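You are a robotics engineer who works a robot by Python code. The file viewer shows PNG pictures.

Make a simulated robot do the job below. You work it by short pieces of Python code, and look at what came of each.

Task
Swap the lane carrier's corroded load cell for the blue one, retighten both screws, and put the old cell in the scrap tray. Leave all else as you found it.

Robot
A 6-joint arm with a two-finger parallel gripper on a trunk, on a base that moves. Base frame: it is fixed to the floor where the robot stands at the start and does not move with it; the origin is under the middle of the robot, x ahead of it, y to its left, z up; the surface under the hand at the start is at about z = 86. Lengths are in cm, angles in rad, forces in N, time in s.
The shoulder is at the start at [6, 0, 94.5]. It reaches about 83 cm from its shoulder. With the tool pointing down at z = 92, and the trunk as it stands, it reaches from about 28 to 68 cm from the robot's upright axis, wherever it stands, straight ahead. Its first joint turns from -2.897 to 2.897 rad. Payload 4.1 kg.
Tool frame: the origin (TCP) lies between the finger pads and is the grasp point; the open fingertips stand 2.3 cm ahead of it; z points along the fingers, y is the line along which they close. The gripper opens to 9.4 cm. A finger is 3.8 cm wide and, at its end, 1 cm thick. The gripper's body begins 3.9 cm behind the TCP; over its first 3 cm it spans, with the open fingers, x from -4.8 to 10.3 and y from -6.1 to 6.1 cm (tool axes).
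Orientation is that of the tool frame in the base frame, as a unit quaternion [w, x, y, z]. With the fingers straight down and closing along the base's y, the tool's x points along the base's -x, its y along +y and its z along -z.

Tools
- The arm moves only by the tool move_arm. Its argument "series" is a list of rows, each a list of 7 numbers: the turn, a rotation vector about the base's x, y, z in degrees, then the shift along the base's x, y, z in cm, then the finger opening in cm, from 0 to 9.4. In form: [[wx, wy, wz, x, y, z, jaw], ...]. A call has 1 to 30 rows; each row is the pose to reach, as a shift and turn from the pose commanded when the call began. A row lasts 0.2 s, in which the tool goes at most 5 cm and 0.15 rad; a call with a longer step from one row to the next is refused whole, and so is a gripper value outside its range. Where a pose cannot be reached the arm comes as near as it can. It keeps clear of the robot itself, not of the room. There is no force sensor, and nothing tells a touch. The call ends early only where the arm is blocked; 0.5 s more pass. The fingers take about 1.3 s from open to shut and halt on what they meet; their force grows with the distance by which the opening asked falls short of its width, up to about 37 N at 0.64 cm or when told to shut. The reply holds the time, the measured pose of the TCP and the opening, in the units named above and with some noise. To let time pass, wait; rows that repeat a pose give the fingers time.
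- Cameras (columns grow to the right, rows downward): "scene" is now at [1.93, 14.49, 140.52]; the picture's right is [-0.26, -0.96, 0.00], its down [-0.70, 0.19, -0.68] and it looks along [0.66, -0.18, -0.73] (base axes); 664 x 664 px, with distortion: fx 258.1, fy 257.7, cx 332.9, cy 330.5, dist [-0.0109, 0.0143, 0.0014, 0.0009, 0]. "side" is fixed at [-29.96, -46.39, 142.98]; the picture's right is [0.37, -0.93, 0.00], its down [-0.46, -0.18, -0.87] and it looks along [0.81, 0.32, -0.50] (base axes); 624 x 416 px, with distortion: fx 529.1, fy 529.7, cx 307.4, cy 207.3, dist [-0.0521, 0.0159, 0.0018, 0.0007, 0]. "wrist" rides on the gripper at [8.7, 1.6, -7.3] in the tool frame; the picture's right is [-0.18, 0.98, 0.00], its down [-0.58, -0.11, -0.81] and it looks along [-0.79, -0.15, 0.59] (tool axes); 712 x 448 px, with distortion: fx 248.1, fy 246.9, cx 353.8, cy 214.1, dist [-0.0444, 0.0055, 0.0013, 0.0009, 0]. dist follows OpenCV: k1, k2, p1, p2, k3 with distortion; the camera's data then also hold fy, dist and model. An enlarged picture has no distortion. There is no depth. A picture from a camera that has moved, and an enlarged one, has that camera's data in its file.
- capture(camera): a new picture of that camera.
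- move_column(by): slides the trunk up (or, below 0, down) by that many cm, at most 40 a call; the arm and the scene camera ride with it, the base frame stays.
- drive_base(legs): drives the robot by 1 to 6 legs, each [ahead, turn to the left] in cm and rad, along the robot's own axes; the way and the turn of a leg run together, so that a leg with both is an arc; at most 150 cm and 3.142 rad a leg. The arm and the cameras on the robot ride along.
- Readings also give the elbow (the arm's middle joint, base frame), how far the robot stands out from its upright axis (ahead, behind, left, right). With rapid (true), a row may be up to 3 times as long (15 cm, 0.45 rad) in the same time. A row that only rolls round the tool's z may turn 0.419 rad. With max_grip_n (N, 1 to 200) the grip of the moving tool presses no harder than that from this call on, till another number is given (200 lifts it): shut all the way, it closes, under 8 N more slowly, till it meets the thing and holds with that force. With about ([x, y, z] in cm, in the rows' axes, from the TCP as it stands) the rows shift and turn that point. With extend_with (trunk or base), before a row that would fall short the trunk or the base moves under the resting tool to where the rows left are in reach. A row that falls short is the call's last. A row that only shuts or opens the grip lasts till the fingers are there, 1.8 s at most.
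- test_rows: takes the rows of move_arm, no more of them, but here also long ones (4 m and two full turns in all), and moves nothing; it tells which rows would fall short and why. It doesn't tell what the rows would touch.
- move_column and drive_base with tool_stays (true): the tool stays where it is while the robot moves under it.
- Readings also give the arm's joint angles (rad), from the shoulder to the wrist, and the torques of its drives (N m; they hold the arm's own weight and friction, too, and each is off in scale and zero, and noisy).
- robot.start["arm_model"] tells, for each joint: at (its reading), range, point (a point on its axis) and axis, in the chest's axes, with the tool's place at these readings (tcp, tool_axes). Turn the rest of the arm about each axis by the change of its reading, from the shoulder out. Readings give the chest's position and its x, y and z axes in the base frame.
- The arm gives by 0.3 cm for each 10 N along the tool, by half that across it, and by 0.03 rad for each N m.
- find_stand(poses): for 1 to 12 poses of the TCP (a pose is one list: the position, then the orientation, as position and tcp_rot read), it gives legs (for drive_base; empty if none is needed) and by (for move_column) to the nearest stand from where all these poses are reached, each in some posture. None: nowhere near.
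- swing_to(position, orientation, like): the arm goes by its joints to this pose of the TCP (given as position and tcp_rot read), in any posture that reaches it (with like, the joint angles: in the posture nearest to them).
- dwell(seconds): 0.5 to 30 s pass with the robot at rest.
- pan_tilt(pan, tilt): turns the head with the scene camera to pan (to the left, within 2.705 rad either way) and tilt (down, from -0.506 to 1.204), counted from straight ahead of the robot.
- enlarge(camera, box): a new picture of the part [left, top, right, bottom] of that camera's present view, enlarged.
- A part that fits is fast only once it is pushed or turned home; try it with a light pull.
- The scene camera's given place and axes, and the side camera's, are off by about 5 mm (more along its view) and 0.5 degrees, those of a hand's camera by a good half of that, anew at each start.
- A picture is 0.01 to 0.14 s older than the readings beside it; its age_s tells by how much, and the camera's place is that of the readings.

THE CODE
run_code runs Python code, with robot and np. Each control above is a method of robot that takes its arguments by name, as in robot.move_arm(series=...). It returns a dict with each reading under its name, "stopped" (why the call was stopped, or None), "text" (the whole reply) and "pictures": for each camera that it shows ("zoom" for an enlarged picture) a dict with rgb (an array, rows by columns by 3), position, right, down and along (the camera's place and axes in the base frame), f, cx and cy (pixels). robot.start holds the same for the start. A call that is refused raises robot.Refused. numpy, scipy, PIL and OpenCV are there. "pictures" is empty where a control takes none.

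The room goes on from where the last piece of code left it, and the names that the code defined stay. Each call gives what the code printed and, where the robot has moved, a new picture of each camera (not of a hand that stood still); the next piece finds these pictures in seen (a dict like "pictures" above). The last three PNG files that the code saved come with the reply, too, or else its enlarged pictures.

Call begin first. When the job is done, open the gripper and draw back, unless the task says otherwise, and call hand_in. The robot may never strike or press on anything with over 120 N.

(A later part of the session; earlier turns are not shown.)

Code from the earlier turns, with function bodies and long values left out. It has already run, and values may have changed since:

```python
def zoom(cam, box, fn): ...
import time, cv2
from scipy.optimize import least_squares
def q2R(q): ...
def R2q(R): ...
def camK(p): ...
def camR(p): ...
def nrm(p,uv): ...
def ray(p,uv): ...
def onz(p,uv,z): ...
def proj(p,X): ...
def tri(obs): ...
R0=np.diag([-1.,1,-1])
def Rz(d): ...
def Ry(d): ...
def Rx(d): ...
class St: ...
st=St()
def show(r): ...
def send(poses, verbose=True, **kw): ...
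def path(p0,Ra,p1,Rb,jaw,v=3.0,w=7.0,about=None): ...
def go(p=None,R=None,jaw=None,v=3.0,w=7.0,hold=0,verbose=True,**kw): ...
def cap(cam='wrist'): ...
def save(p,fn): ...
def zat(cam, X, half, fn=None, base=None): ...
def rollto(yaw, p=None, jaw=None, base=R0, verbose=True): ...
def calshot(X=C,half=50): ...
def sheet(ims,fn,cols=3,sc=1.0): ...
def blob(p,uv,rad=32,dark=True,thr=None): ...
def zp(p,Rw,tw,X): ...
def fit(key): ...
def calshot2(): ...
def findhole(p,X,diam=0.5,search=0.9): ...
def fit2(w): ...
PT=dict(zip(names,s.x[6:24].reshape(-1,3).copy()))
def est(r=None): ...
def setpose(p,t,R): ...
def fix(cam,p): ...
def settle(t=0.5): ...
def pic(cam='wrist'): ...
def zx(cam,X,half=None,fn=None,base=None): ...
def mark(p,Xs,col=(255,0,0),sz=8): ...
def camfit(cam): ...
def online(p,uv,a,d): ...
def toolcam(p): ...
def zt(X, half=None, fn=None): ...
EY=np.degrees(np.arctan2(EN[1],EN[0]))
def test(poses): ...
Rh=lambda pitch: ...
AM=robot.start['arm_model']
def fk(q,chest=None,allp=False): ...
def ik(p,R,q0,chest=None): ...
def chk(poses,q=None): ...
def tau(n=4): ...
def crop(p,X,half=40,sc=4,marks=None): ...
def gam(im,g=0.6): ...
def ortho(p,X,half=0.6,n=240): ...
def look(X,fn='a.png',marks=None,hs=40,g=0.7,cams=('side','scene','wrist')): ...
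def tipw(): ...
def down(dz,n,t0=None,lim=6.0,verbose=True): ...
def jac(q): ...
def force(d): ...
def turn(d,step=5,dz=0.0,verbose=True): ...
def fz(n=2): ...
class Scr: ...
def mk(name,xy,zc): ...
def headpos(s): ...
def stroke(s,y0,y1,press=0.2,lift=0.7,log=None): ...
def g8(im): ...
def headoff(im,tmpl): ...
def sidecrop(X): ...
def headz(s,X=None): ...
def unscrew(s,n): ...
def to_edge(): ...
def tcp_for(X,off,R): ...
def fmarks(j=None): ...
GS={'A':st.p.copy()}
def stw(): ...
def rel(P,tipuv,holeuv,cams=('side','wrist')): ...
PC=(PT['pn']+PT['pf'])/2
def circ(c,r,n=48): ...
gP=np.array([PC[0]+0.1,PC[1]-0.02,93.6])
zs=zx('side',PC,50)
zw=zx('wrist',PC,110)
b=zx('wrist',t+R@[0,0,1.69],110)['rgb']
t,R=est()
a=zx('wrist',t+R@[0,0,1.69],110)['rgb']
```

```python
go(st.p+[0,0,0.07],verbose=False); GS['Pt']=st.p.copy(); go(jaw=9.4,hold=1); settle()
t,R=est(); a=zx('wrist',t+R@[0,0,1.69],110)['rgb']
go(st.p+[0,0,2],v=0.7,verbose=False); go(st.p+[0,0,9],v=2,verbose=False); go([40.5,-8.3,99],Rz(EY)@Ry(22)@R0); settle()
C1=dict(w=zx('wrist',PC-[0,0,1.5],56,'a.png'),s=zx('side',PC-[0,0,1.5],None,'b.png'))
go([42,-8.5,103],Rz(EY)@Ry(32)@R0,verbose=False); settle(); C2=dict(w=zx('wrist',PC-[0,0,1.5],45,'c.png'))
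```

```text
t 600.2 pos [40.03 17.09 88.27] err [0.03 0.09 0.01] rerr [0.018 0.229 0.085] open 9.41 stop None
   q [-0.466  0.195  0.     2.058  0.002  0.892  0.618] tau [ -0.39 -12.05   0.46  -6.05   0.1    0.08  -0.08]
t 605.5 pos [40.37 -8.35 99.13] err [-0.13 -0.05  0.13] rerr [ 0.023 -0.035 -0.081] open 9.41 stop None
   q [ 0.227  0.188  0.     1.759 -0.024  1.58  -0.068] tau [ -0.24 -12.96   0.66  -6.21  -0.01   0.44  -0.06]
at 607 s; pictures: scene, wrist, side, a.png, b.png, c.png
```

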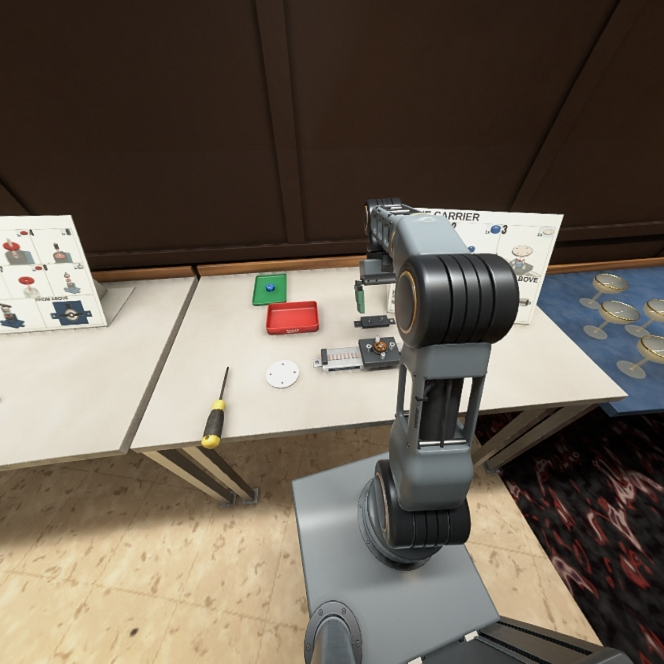

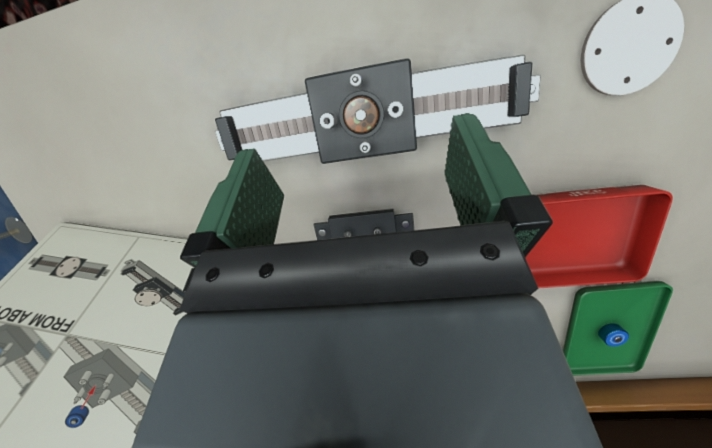

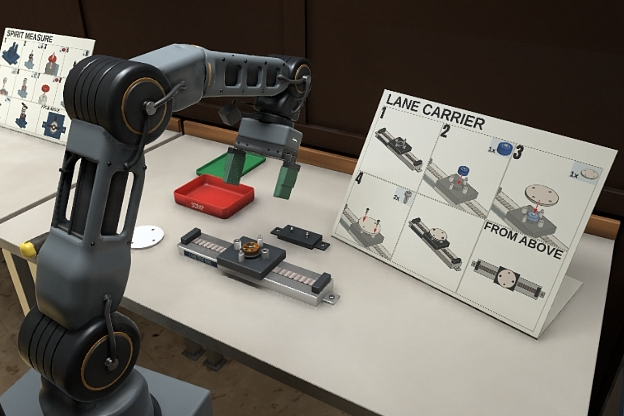

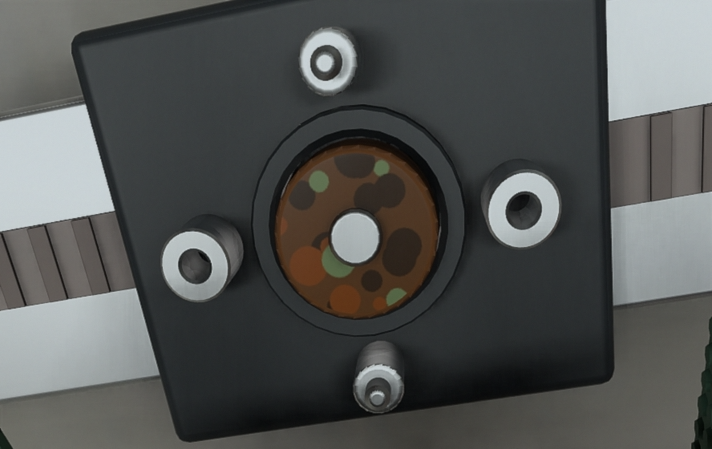

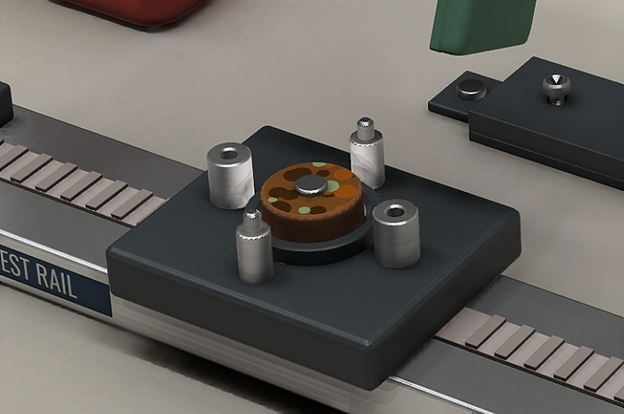

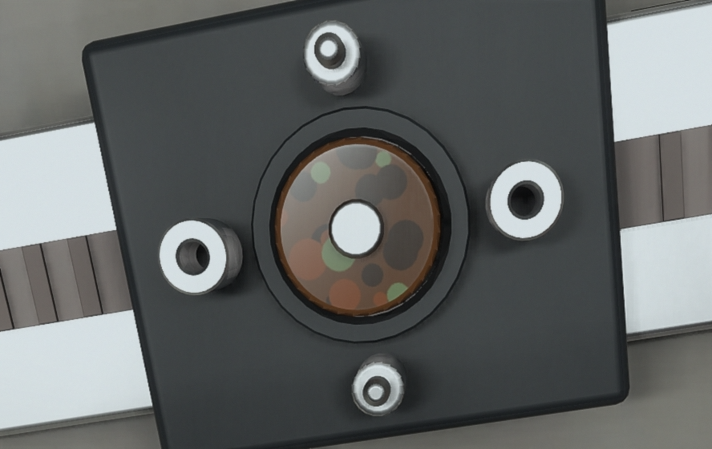

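```python
s_=C1['s']; w1=C1['w']; w2=C2['w']
for n,a,b,c in [('postL',(229,154),(524,209),(525,200)),('postR',(396,211),(194,265),(192,257)),('pinN',(252,213),(325,62),(328,48)),('pinF',(366,121),(377,397),(376,391)),('button',(311,184),(355,237),(356,228)),('green spot',(304,210),(318,181),(321,173))]:
    X,e=tri([(s_,a),(w1,b),(w2,c)]); print(n,X,np.round(e,3)); PT[n]=X
cc=PT['button']
save(mark(s_,np.r_[circ([cc[0],cc[1],91.15],1.5,16),circ([cc[0],cc[1],90.2],2.1,16)],sz=4),'a.png')
save(mark(w2,np.r_[circ([cc[0],cc[1],91.15],1.5,16),circ([cc[0],cc[1],90.2],2.1,16),circ([cc[0],cc[1],90.2],1.7,16)],sz=4),'b.png')
def Rt(h,tilt=45): return Rz(h)@Ry(-tilt)@Rz(180)@R0
COR=np.array([-1.9,0,2.3])
lim=np.array(AM['range'])
def iks(p,R,chest=None):
    out=[]
    for q5 in (-2,-0.7,0.7,2):
        for q6 in (-1,1):
            for q7 in (-2.5,0,2.5):
                q,e=ik(p,R,[-np.arctan2(p[1],p[0]-6),0.3,0,1.7,q5,q6,q7],chest); q=(q+np.pi)%(2*np.pi)-np.pi
                if e<0.01 and q[3]>0 and abs(q[0])<1.6 and not any(np.allclose(q,o,atol=0.02) for o in out): out.append(q)
    for q in out: print('   ',q,'OK' if ((q>=lim[:,0]-1e-6)&(q<=lim[:,1]+1e-6)).all() else 'limit')
for h in (-50.8,33.2,129.2,213.2):
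    print(h); R=Rt(h); iks(tcp_for([cc[0],cc[1],90.4],COR,R),R)
for h in (-30,-15,45):
    print('blue',h); R=Rt(h); iks(tcp_for([75.5,16.5,86.8],COR,R),R)
```

```text
postL [38.832 -4.963 91.291] [0.032 0.022 0.019]
postR [ 37.889 -10.916  91.313] [0.047 0.031 0.026]
pinN [35.59  -7.496 91.867] [0.045 0.018 0.029]
pinF [41.116 -8.375 91.874] [0.057 0.024 0.042]
button [38.353 -7.931 91.24 ] [0.038 0.018 0.031]
green spot [37.282 -8.262 91.087] [0.021 0.024 0.032]
-50.8
    [-0.083 -0.21   0.     2.516 -1.157  0.69  -1.288] OK
    [-0.082 -0.21   0.     2.516  1.985 -0.69   1.853] OK
33.2
    [ 0.601 -0.146  0.     2.457 -2.051 -0.829 -1.958] OK
    [ 0.601 -0.146  0.     2.456  1.09   0.829  1.185] OK
129.2
    [ 0.414  0.37   0.     1.814 -2.812 -1.679 -2.758] OK
    [0.414 0.37  0.    1.814 0.33  1.679 0.384] OK
213.2
    [ 0.021  0.339  0.     1.86   2.73  -1.628  2.666] OK
    [ 0.02   0.339  0.     1.86  -0.411  1.628 -0.475] OK
blue -30
    [-0.373  1.078  0.     0.713 -0.749  0.946 -1.918] OK
    [-0.373  1.078  0.     0.713  2.392 -0.946  1.223] OK
blue -15
    [-0.334  0.952  0.     0.945 -0.688  0.674 -2.124] OK
    [-0.333  0.952  0.     0.945  2.453 -0.674  1.017] OK
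blue 45
    [-0.123  0.973  0.     0.907 -2.429 -0.728 -1.077] OK
    [-0.123  0.973  0.     0.906  0.712  0.729  2.066] OK
at 607 s; pictures: a.png, b.png
```

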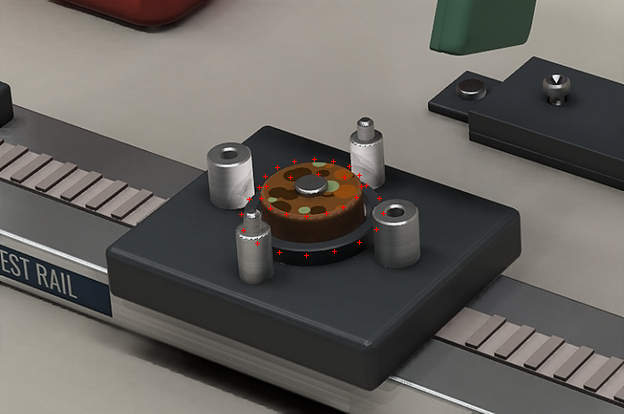

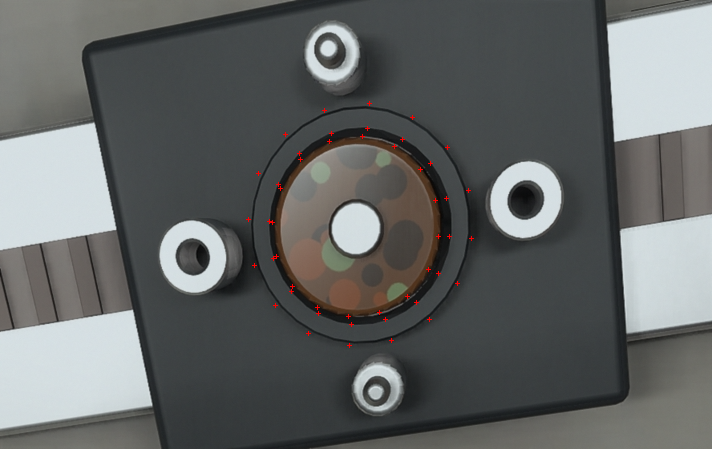

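```python
HC=129.2; RC=Rt(HC); CC=np.array([38.355,-7.94,0])
def cor(): t,R=est(); return t+R@COR
gC=tcp_for(CC+[0,0,90.35],COR,RC)+[0.08,-0.03,0]; print(gC)
go(gC+[0,0,6],RC,jaw=3.7,w=5); go(gC+[0,0,2.0],v=1); settle(); print(cor())
def fm():
    t,R=est(); j=st.last['opening']/2; return [t+R@np.array([-1.9,s*y,2.3]) for s in (1,-1) for y in (j,j+1)]
P=look(CC+[0,0,91.5],marks=fm()+[PT['button']],hs=120)
```

```text
[38.614 -8.189 93.32 ]
t 609.5 pos [38.55 -8.23 99.32] err [-0.064 -0.041  0.   ] rerr [ 0.033 -0.069 -0.141] open 5.42 stop None
   q [0.415 0.288 0.    1.737 0.337 1.829 0.435] tau [  0.32 -13.03   0.49  -6.45   0.39   0.88  -0.13]
t 610.8 pos [38.68 -8.12 95.26] err [ 0.066  0.069 -0.06 ] rerr [0.088 0.091 0.173] open 3.79 stop None
   q [0.415 0.342 0.    1.794 0.332 1.728 0.398] tau [ -0.59 -14.38   0.56  -5.52   0.32   0.78  -0.02]
[38.434 -7.922 92.366]
at 611 s; pictures: scene, wrist, side, a.png
```

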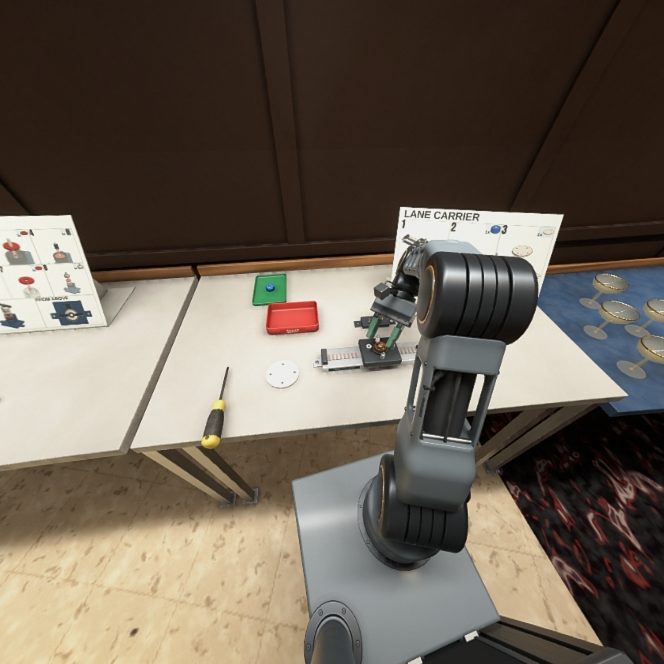

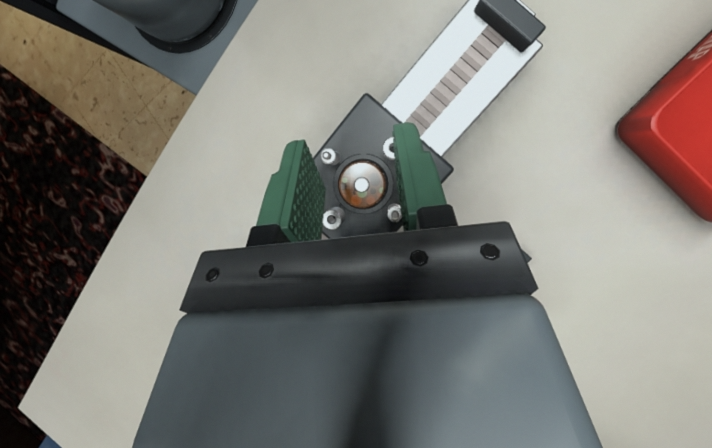

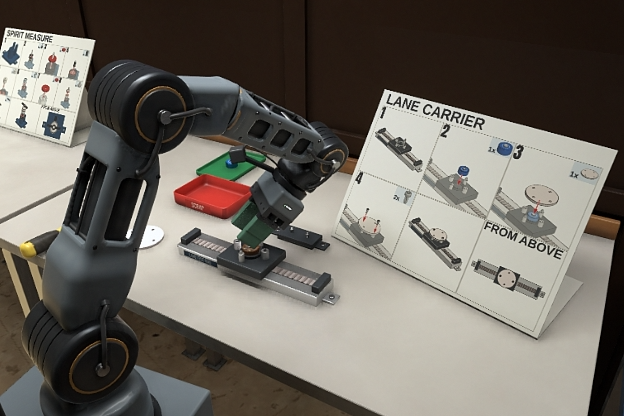

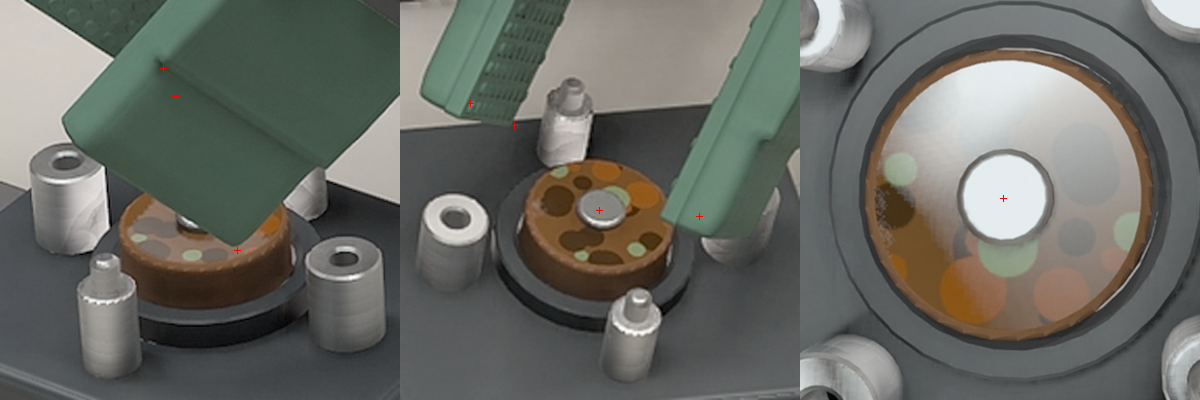

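```python
gC=gC+[-0.05,0,0]
go(gC+[0,0,0.9],v=0.4,verbose=False); T0=down(0.225,4,lim=2.5); print(cor())
P=look(CC+[0,0,91],hs=120)
```

```text
93.99 [38.48, -7.99, 94.09] dtau [ 0.035 -0.058 -0.028 -0.085 -0.003  0.018  0.027] Fz -0.3
93.77 [38.48, -8.03, 93.77] dtau [-0.025 -0.263  0.032  0.075  0.007 -0.002  0.002] Fz -0.1
93.54 [38.48, -8.17, 93.57] dtau [ 0.025 -0.358 -0.133  0.04   0.002 -0.002  0.022] Fz -0.4
93.32 [38.45, -8.06, 93.46] dtau [-0.005  1.062  0.012  0.525 -0.133 -0.302 -0.008] Fz 3.0
[38.294 -7.865 90.456]
at 620 s; pictures: scene, wrist, side, a.png
```

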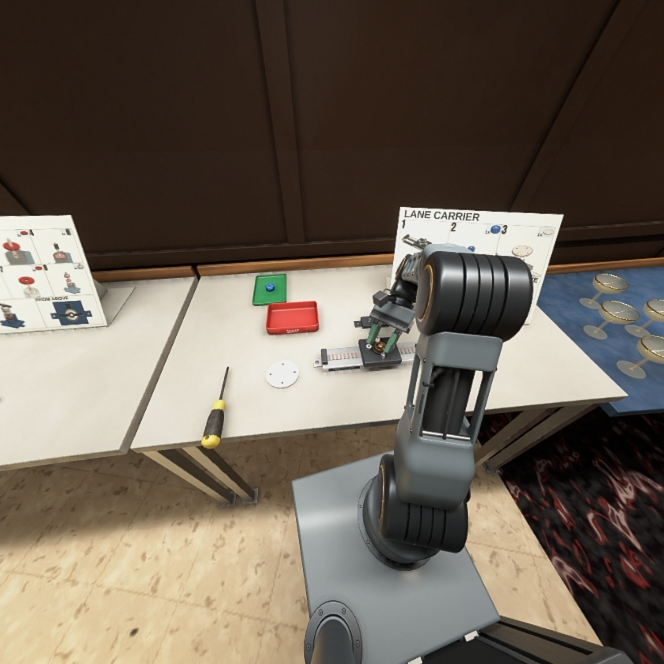

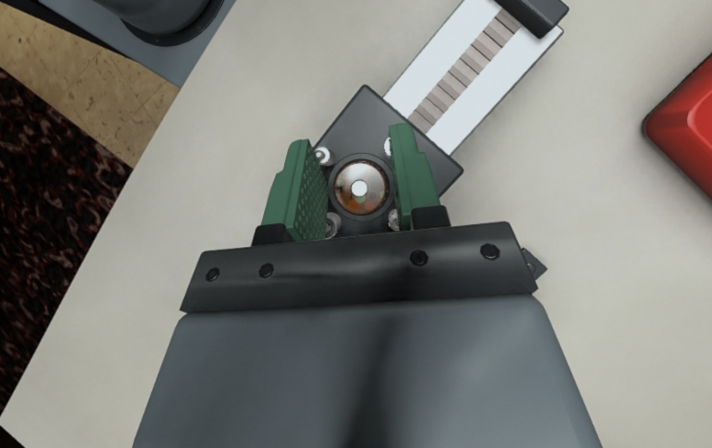

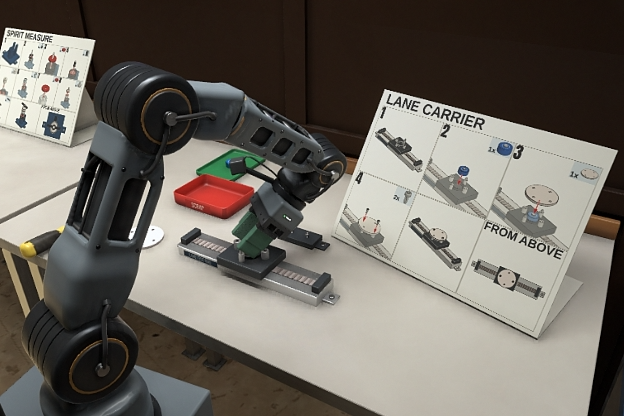

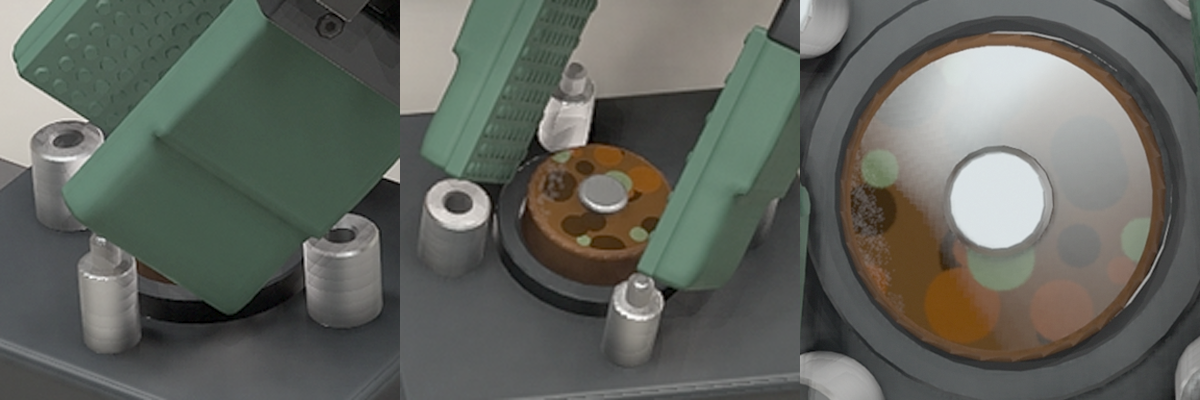

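```python
hd=lambda h: np.array([np.cos(np.radians(h)),np.sin(np.radians(h)),0])
go(st.p+[0,0,0.1]-hd(HC)*0.1,verbose=False); print('F',fz(3),cor())
go(jaw=0,max_grip_n=12); settle(); print('F',fz(3)); GS['C']=st.p.copy()
a=look(CC+[0,0,91],None,hs=120)['ims']; t,R=est(); REFC=dict(tool=(t,R),w=zx('wrist',CC+[0,0,91],56),c=zx('scene',CC+[0,0,91]))
go(st.p+[0,0,0.3],v=0.1,verbose=False); print('F',fz(3))
go(st.p+[0,0,1.7],v=0.3); settle(); b=look(CC+[0,0,91.5],None,hs=120)['ims']; sheet(a+b,'a.png',3)
```

```text
F 0.006089018762379788 [38.303 -8.016 90.413]
t 623.2 pos [38.45 -8.22 93.37] err [-0.177  0.047 -0.05 ] rerr [ 0.138 -0.05   0.114] open 2.89 stop None
   q [0.417 0.365 0.    1.82  0.328 1.682 0.38 ] tau [ -0.37 -14.12   0.49  -5.47   0.31   0.8   -0.05]
F 0.6788276275970605
F -2.1578478939627486
t 629.2 pos [38.53 -8.28 95.52] err [-0.097 -0.013  0.1  ] rerr [0.203 0.085 0.088] open 2.89 stop None
   q [0.419 0.337 0.    1.791 0.33  1.735 0.398] tau [ -0.45 -14.13   0.6   -5.57   0.35   0.86  -0.01]
at 630 s; pictures: scene, wrist, side, a.png
```

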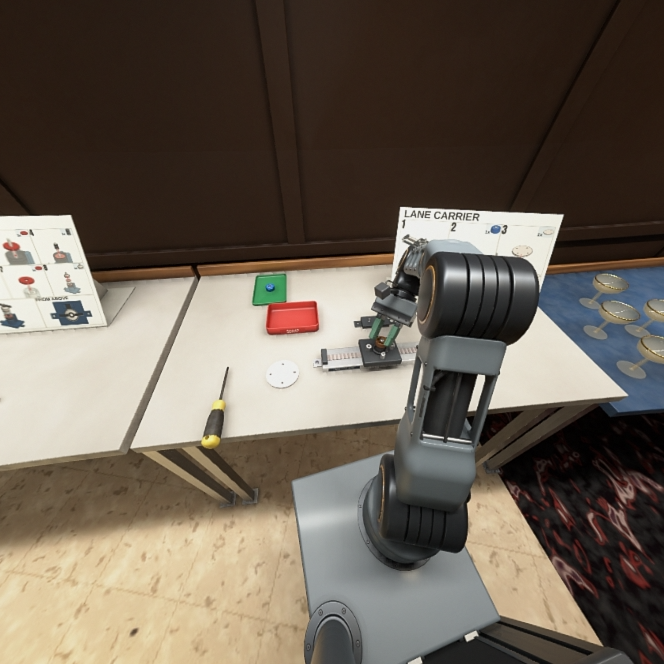

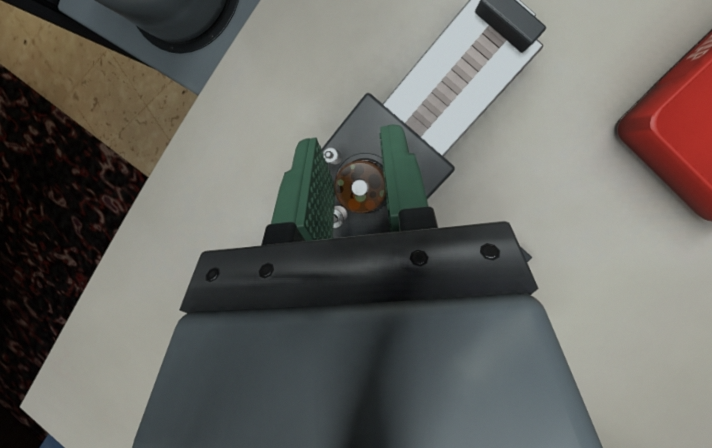

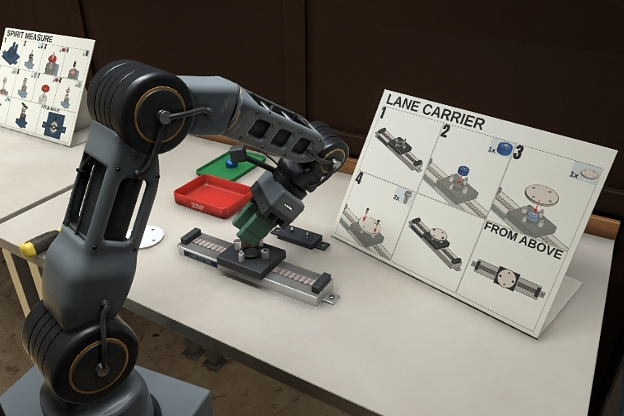

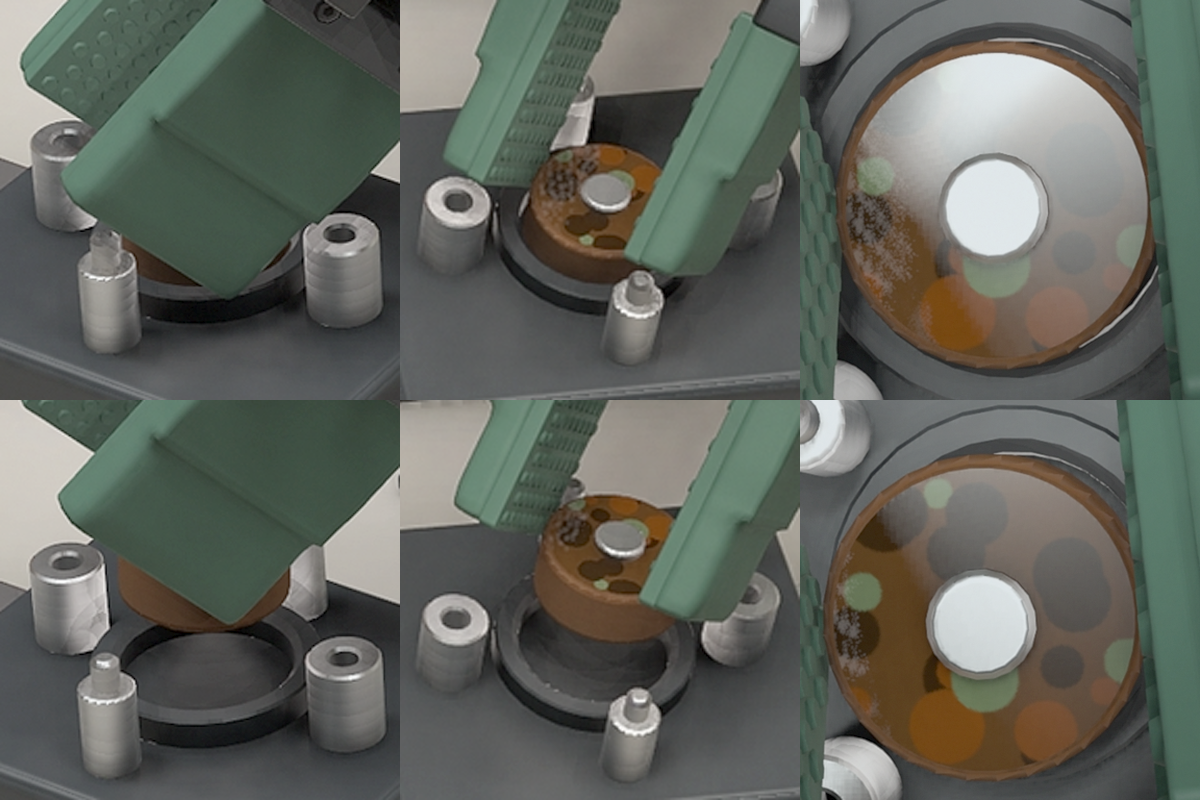

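```python
go(st.p+[0,0,6],v=1.5); settle()
TS=dict(s=zx('side',[63,12,87],45,'a.png'),c=zx('scene',[64,12,87],56,'b.png'))
t,R=est(); zg=zx('side',t+R@[0,0,-4],60); save(mark(zg,[t+R@np.array(x) for x in ([-4.8,0,-3.9],[-4.8,0,-6.9],[-4.8,6.1,-3.9],[-4.8,-6.1,-3.9],[-1.9,0,2.3])]),'c.png')
```

```text
t 630.9 pos [ 38.5   -8.07 101.64] err [-0.127  0.197  0.22 ] rerr [ 0.118  0.008 -0.027] open 2.89 stop None
   q [0.417 0.265 0.    1.696 0.346 1.89  0.456] tau [ -0.65 -13.75   0.32  -6.26   0.44   0.9   -0.01]
at 631 s; pictures: scene, wrist, side, a.png, b.png, c.png
```

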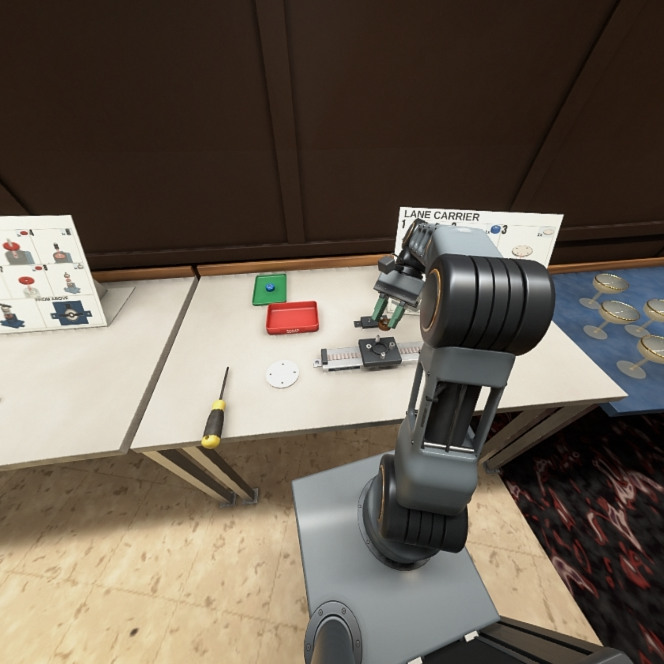

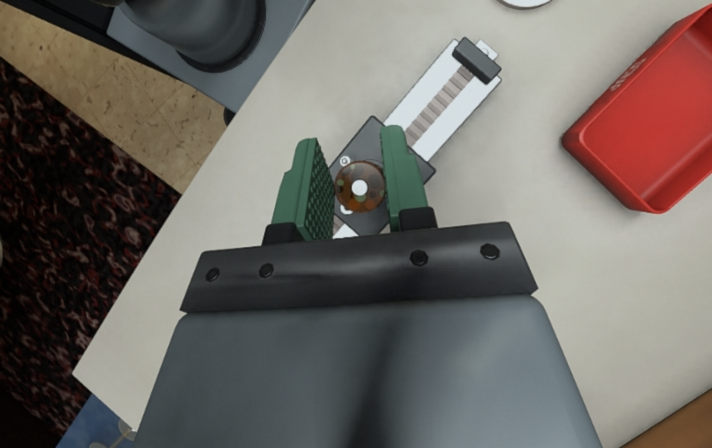

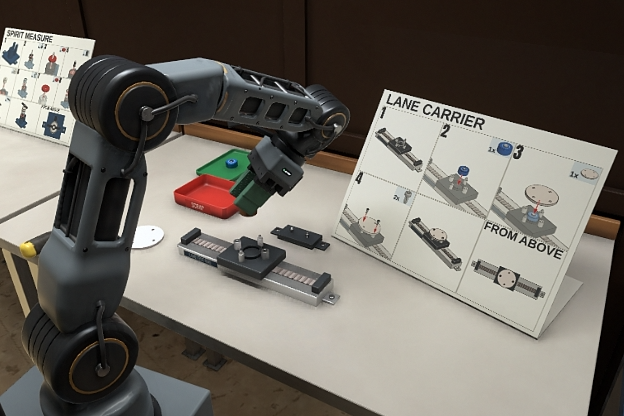

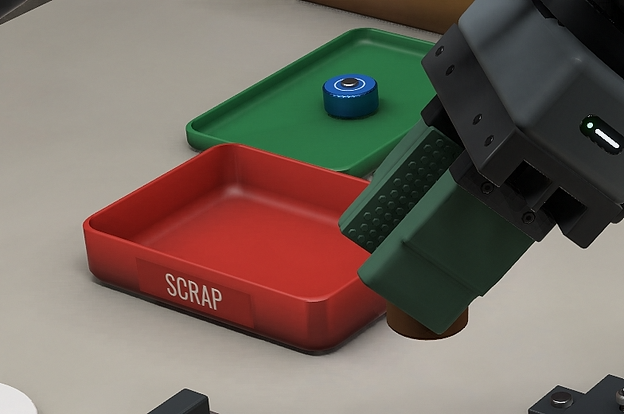

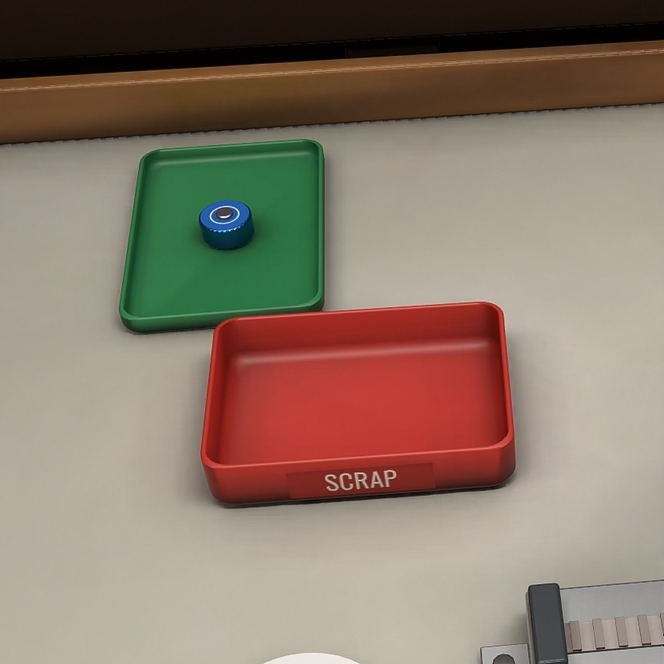

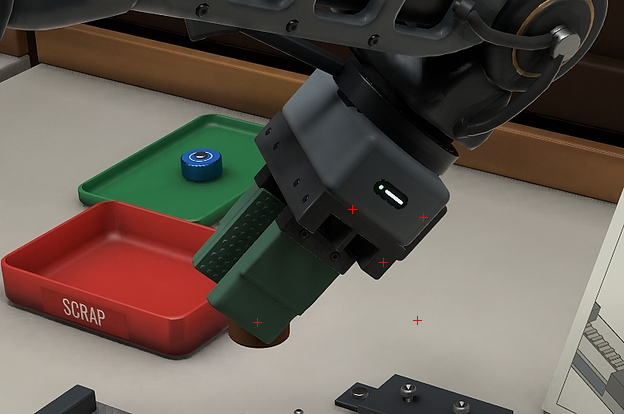

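```python
s_,c_=TS['s'],TS['c']
for n,a,b in [('near left',(86,223),(205,463)),('far left',(222,144),(220,320)),('near right',(322,303),(511,444)),('blue',(351,81),(225,212)),('g near left',(189,126),(124,316)),('g far left',(358,29),(143,153))]:
    X,e=tri([(s_,a),(c_,b)]); print(n,X,np.round(e,2)); PT[n]=X
print(onz(c_,(500,305),PT['near left'][2]),onz(c_,(322,142),87),onz(c_,(322,300),87))
tcn=(PT['far left']+PT['near right'])/2; print(tcn)
Rs=Rt(82); gS=tcp_for([tcn[0]+0.3,tcn[1]+2.0,87.0],COR,Rs)
chk([([46,0,102],Rt(105)),(gS+[0,0,9],Rs),(gS,Rs)])
```

```text
near left [54.174 19.135 88.984] [0.02 0.02]
far left [63.844 17.462 89.189] [0.12 0.12]
near right [51.766  4.955 88.835] [0.02 0.02]
blue [74.784 16.29  88.059] [0.03 0.03]
g near left [68.129 22.452 87.249] [0.05 0.05]
g far left [83.143 20.508 87.147] [0.03 0.03]
[61.659  3.247 88.984] [81.74   9.913 87.   ] [66.909 12.051 87.   ]
[57.805 11.208 89.012]
[ 46.   0. 102.] [0.271 0.287 0.    1.657 0.657 1.648 0.935] 0.0 set()
[58.066 12.928 98.97 ] [-0.011  0.485  0.     1.459  0.846  1.205  1.399] 0.0 set()
[58.066 12.928 89.97 ] [-0.011  0.595  0.     1.569  0.925  1.066  1.212] 0.0 set()
at 631 s; pictures: none, as the robot has not moved
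```

```python
go([46,0,102],Rt(105),v=2,w=5,verbose=False); go(gS+[0,0,9],Rs,v=2,w=5,verbose=False); go(gS+[0,0,1.6],v=1.5,verbose=False); go(gS+[0,0,0.6],v=0.4); settle()
T0=down(0.15,7,lim=1.8); print(cor())
P=look(cor(),hs=150)
```

```text
t 637.4 pos [57.99 13.14 90.71] err [-0.076  0.212  0.14 ] rerr [0.277 0.002 0.108] open 2.89 stop None
   q [-0.012  0.579  0.     1.573  0.923  1.079  1.22 ] tau [  0.01 -18.67   0.44  -6.59   0.7    0.31  -0.12]
90.42 [58.03, 13.04, 90.39] dtau [ 0.152 -0.173 -0.093 -0.03   0.     0.01   0.033] Fz -0.2
90.27 [57.9, 13.07, 90.25] dtau [-0.023 -0.143 -0.108 -0.    -0.02   0.01   0.048] Fz -0.1
90.12 [57.88, 13.12, 90.24] dtau [ 0.122 -0.248 -0.028 -0.11  -0.01   0.015  0.018] Fz -0.4
89.97 [57.87, 12.97, 90.18] dtau [ 0.357  1.172 -0.078  0.87  -0.24  -0.07   0.043] Fz 2.5
[57.957 13.246 87.158]
at 645 s; pictures: scene, wrist, side, a.png
```

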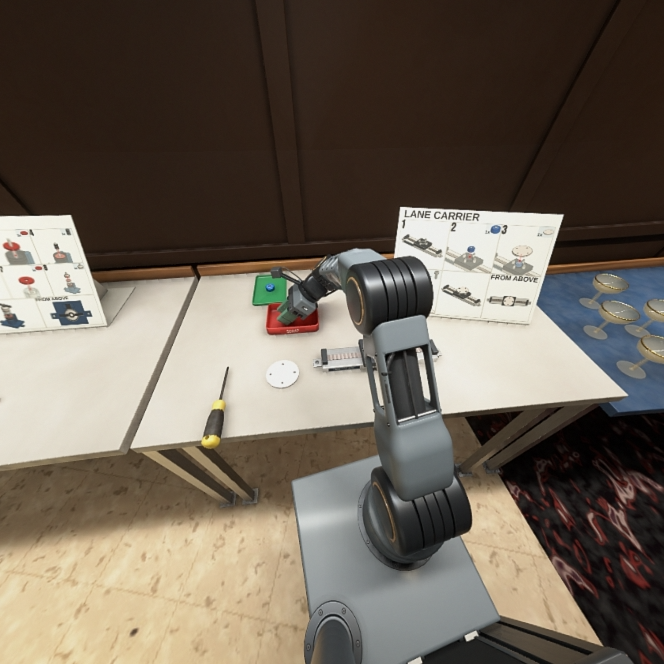

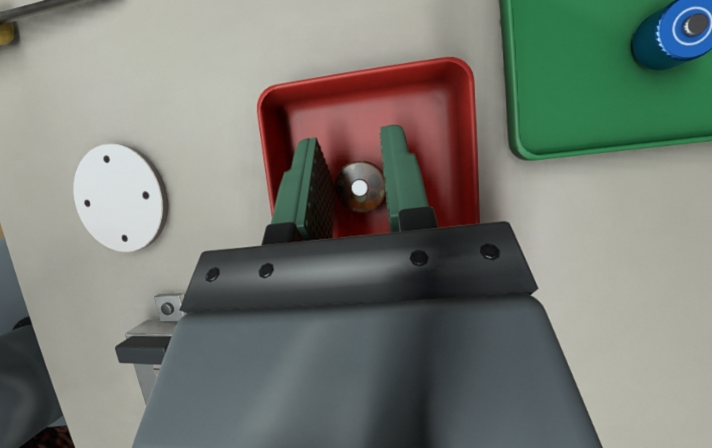

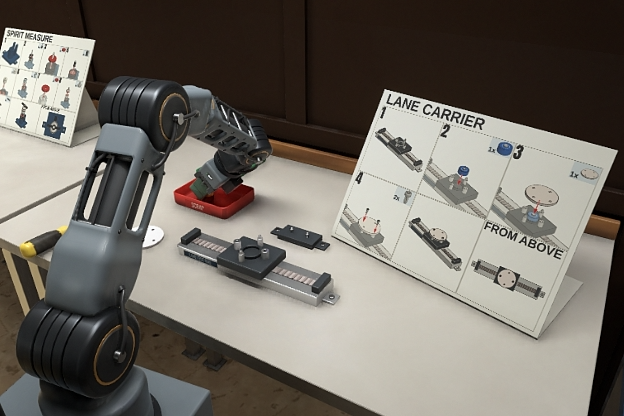

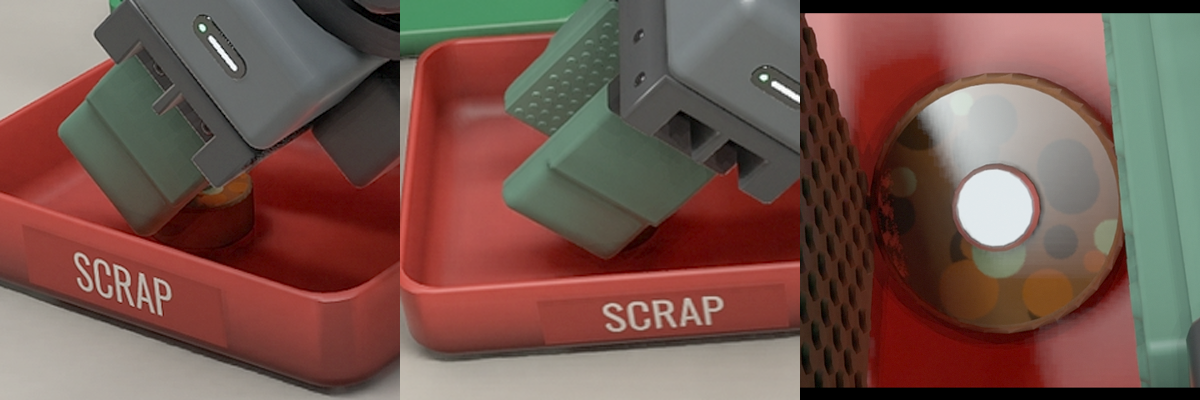

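```python
go(st.p+[0,0,0.08],verbose=False); go(jaw=4.2,hold=1); go(st.p+[0,0,2],v=0.7,verbose=False); go(st.p+[0,0,6],v=2,verbose=False)
HB=45; RB=Rt(HB); gB=tcp_for([PT['blue'][0],PT['blue'][1],87.28],COR,RB)
chk([(gB+[0,0,6],RB),(gB,RB)])
go(gB+[0,0,6],RB,v=2,w=5,verbose=False); go(gB+[0,0,1.6],v=1); settle()
P=look(PT['blue'],marks=[PT['blue'],cor()],hs=100)
```

```text
t 646.6 pos [57.87 12.97 90.16] err [-0.196  0.042  0.11 ] rerr [0.128 0.012 0.104] open 4.18 stop None
   q [-0.009  0.588  0.     1.578  0.929  1.072  1.206] tau [ -0.19 -18.39   0.56  -6.62   0.63   0.37  -0.09]
[74.584 16.09  96.25 ] [-0.121  0.888  0.     0.867  0.634  0.827  2.174] 0.0 set()
[74.584 16.09  90.25 ] [-0.121  0.933  0.     0.966  0.727  0.716  2.045] 0.0 set()
t 652.4 pos [74.38 16.03 91.81] err [-0.204 -0.06  -0.04 ] rerr [ 0.185 -0.115 -0.131] open 4.18 stop None
   q [-0.119  0.901  0.     0.976  0.717  0.731  2.063] tau [ -0.45 -23.54   0.46  -7.59   0.39  -0.34  -0.01]
at 653 s; pictures: scene, wrist, side, a.png
```

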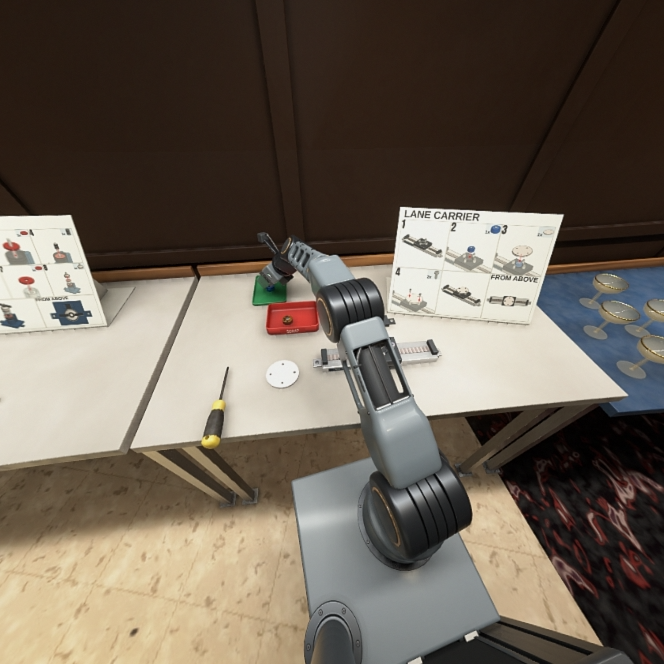

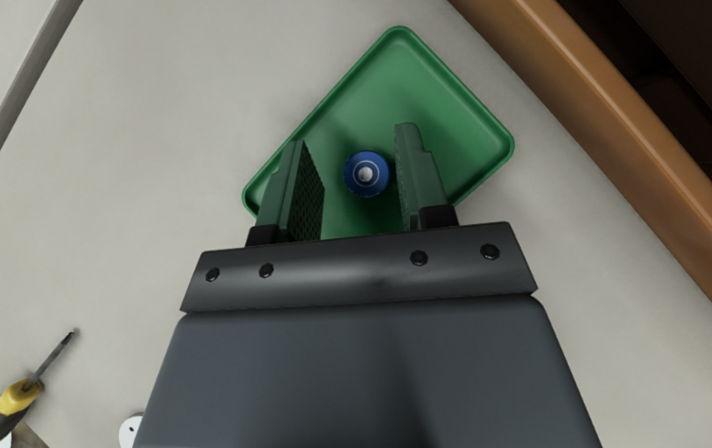

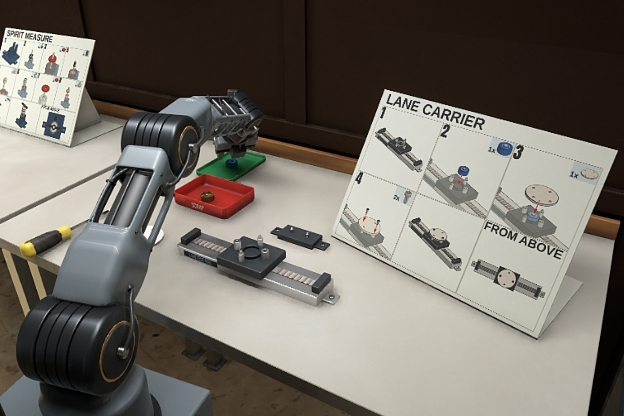

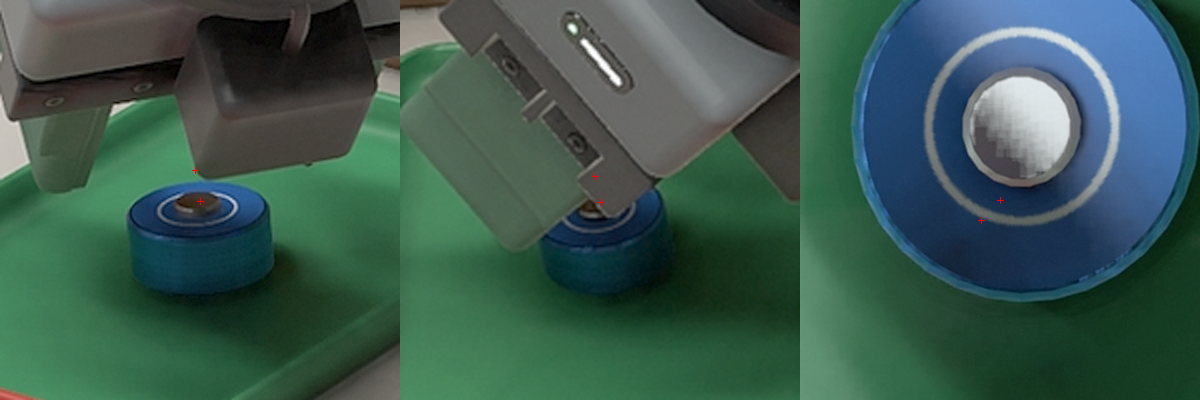

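```python
X,e=tri([(P['side'],(198,201)),(P['wrist'],(219,127))]); print(X,e)
def cellfit(z,uv0,r=1.5):
    # fit the outer rim by colour; return centre in tool frame from its size
    im=z['rgb'].astype(int); return im
zr=toolcam(REFC['w']); zb=toolcam(zx('wrist',X,56))
def circfit(z,uvs,n,r):
    # circle of radius r with normal n (tool frame) through pixel rays
    rs=[ray(z,u) for u in uvs]
    def res(c): return [np.linalg.norm(o+v*((c-o)@n)/(v@n)-c)-r for o,v in rs]
    s=least_squares(res,[-1.4,0,1.8]); return s.x,np.std(s.fun)
def rim(z,mask,ex=None):
    cs,_=cv2.findContours(mask.astype(np.uint8),cv2.RETR_EXTERNAL,cv2.CHAIN_APPROX_NONE); c=max(cs,key=cv2.contourArea); return cv2.convexHull(c).reshape(-1,2).astype(float)
im=zb['rgb'].astype(int); mb=(im[...,2]>im[...,1]+2)&(im[...,2]>im[...,0]+15); hb=rim(zb,mb)
nup=RB.T@[0,0,1]; cb,sd=circfit(zb,hb,nup,1.5); print('blue rim centre tool',cb,sd); t,R=est(); print(t+R@cb)
tr,Rr=REFC['tool']; cref=Rr.T@(np.array([38.355,-7.94,91.03])-tr); print('ref',cref)
im2=zb['rgb'].copy(); [cv2.circle(im2,(int(u),int(v)),1,(255,0,0),-1) for u,v in hb]
sheet([mark(zr,[Rr.T@(PT['button']-tr)]),im2],'a.png',2)
```

```text
[75.318 16.601 87.787] [np.float64(0.05758190941328752), np.float64(0.05758190941329098)]
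blue rim centre tool [-2.422  0.302  3.804] 0.006240303471345355
[75.345 16.55  87.421]
ref [-1.444  0.072  1.884]
at 653 s; pictures: a.png
```

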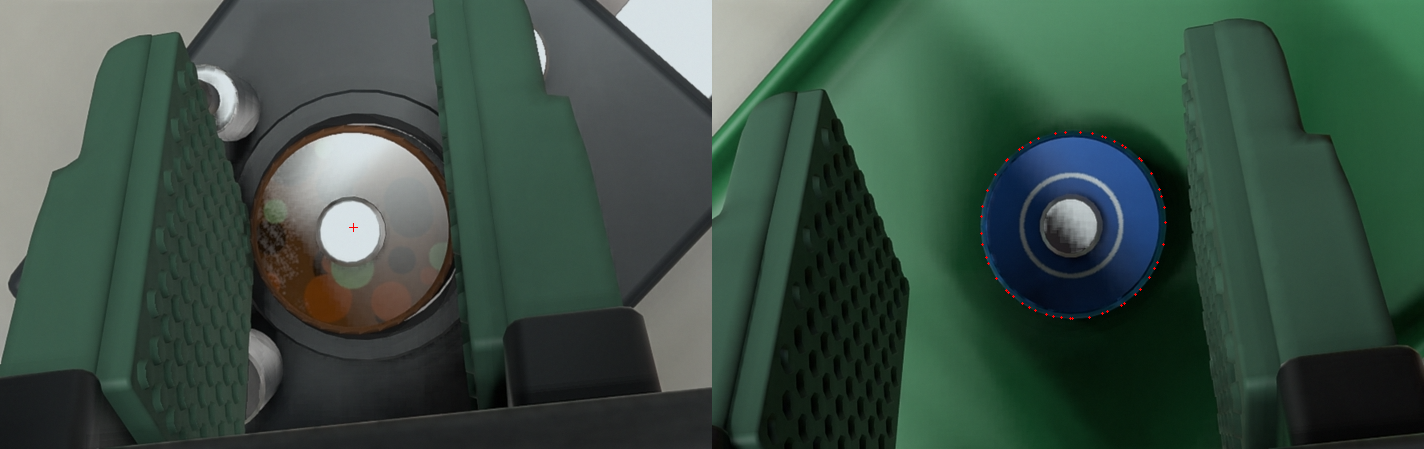

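```python
im=zr['rgb'].astype(int); mo=(im[...,0]>im[...,2]+12)&(im[...,0]>im[...,1]+4); ho=rim(zr,mo); ho=ho[ho[:,0]<425]
cref,sd=circfit(zr,ho,nup,1.5); print('ref rim',cref,sd)
def bluefit():
    t,R=est(); z=toolcam(zx('wrist',t+R@[-1.6,0,2.2],56)); im=z['rgb'].astype(int); m=(im[...,2]>im[...,1]+2)&(im[...,2]>im[...,0]+15); h=rim(z,m)
    c,sd=circfit(z,h,nup,1.5); return c,sd,z
tgt=cref*[1,0,1]-nup*0.05; tgt[1]=0.03
d=RB@(cb-tgt); print(d)
go(st.p+d*[1,1,0]+[0,0,-0.5],v=0.4); settle(); cb,sd,z=bluefit(); d=RB@(cb-tgt); print(cb,sd,d)
go(st.p+d,v=0.3); settle(); cb,sd,z=bluefit(); d=RB@(cb-tgt); print(cb,sd,d,cor())
P=look(cor()+[0,0,0.5],hs=100)
```

```text
ref rim [-1.547  0.022  1.905] 0.0041036306535860425
[ 0.704  0.32  -1.912]
t 653.7 pos [75.   16.3  91.32] err [-0.288 -0.11  -0.03 ] rerr [ 0.185 -0.115 -0.131] open 4.18 stop None
   q [-0.122  0.942  0.     0.918  0.702  0.742  2.084] tau [ -0.39 -24.07   0.58  -7.89   0.44  -0.29  -0.11]
[-2.521 -0.015  2.9  ] 0.00711323309139929 [-0.021  0.042 -1.343]
t 655.5 pos [75.06 16.45 90.11] err [-0.207 -0.002  0.103] rerr [ 0.185 -0.115 -0.131] open 4.18 stop None
   q [-0.124  0.953  0.     0.937  0.724  0.716  2.056] tau [ -0.43 -23.58   0.48  -8.12   0.47  -0.28  -0.07]
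[-1.617  0.101  1.913] 0.009417084631755359 [ 0.02  -0.081 -0.006] [75.311 16.66  87.123]
at 656 s; pictures: scene, wrist, side, a.png
```

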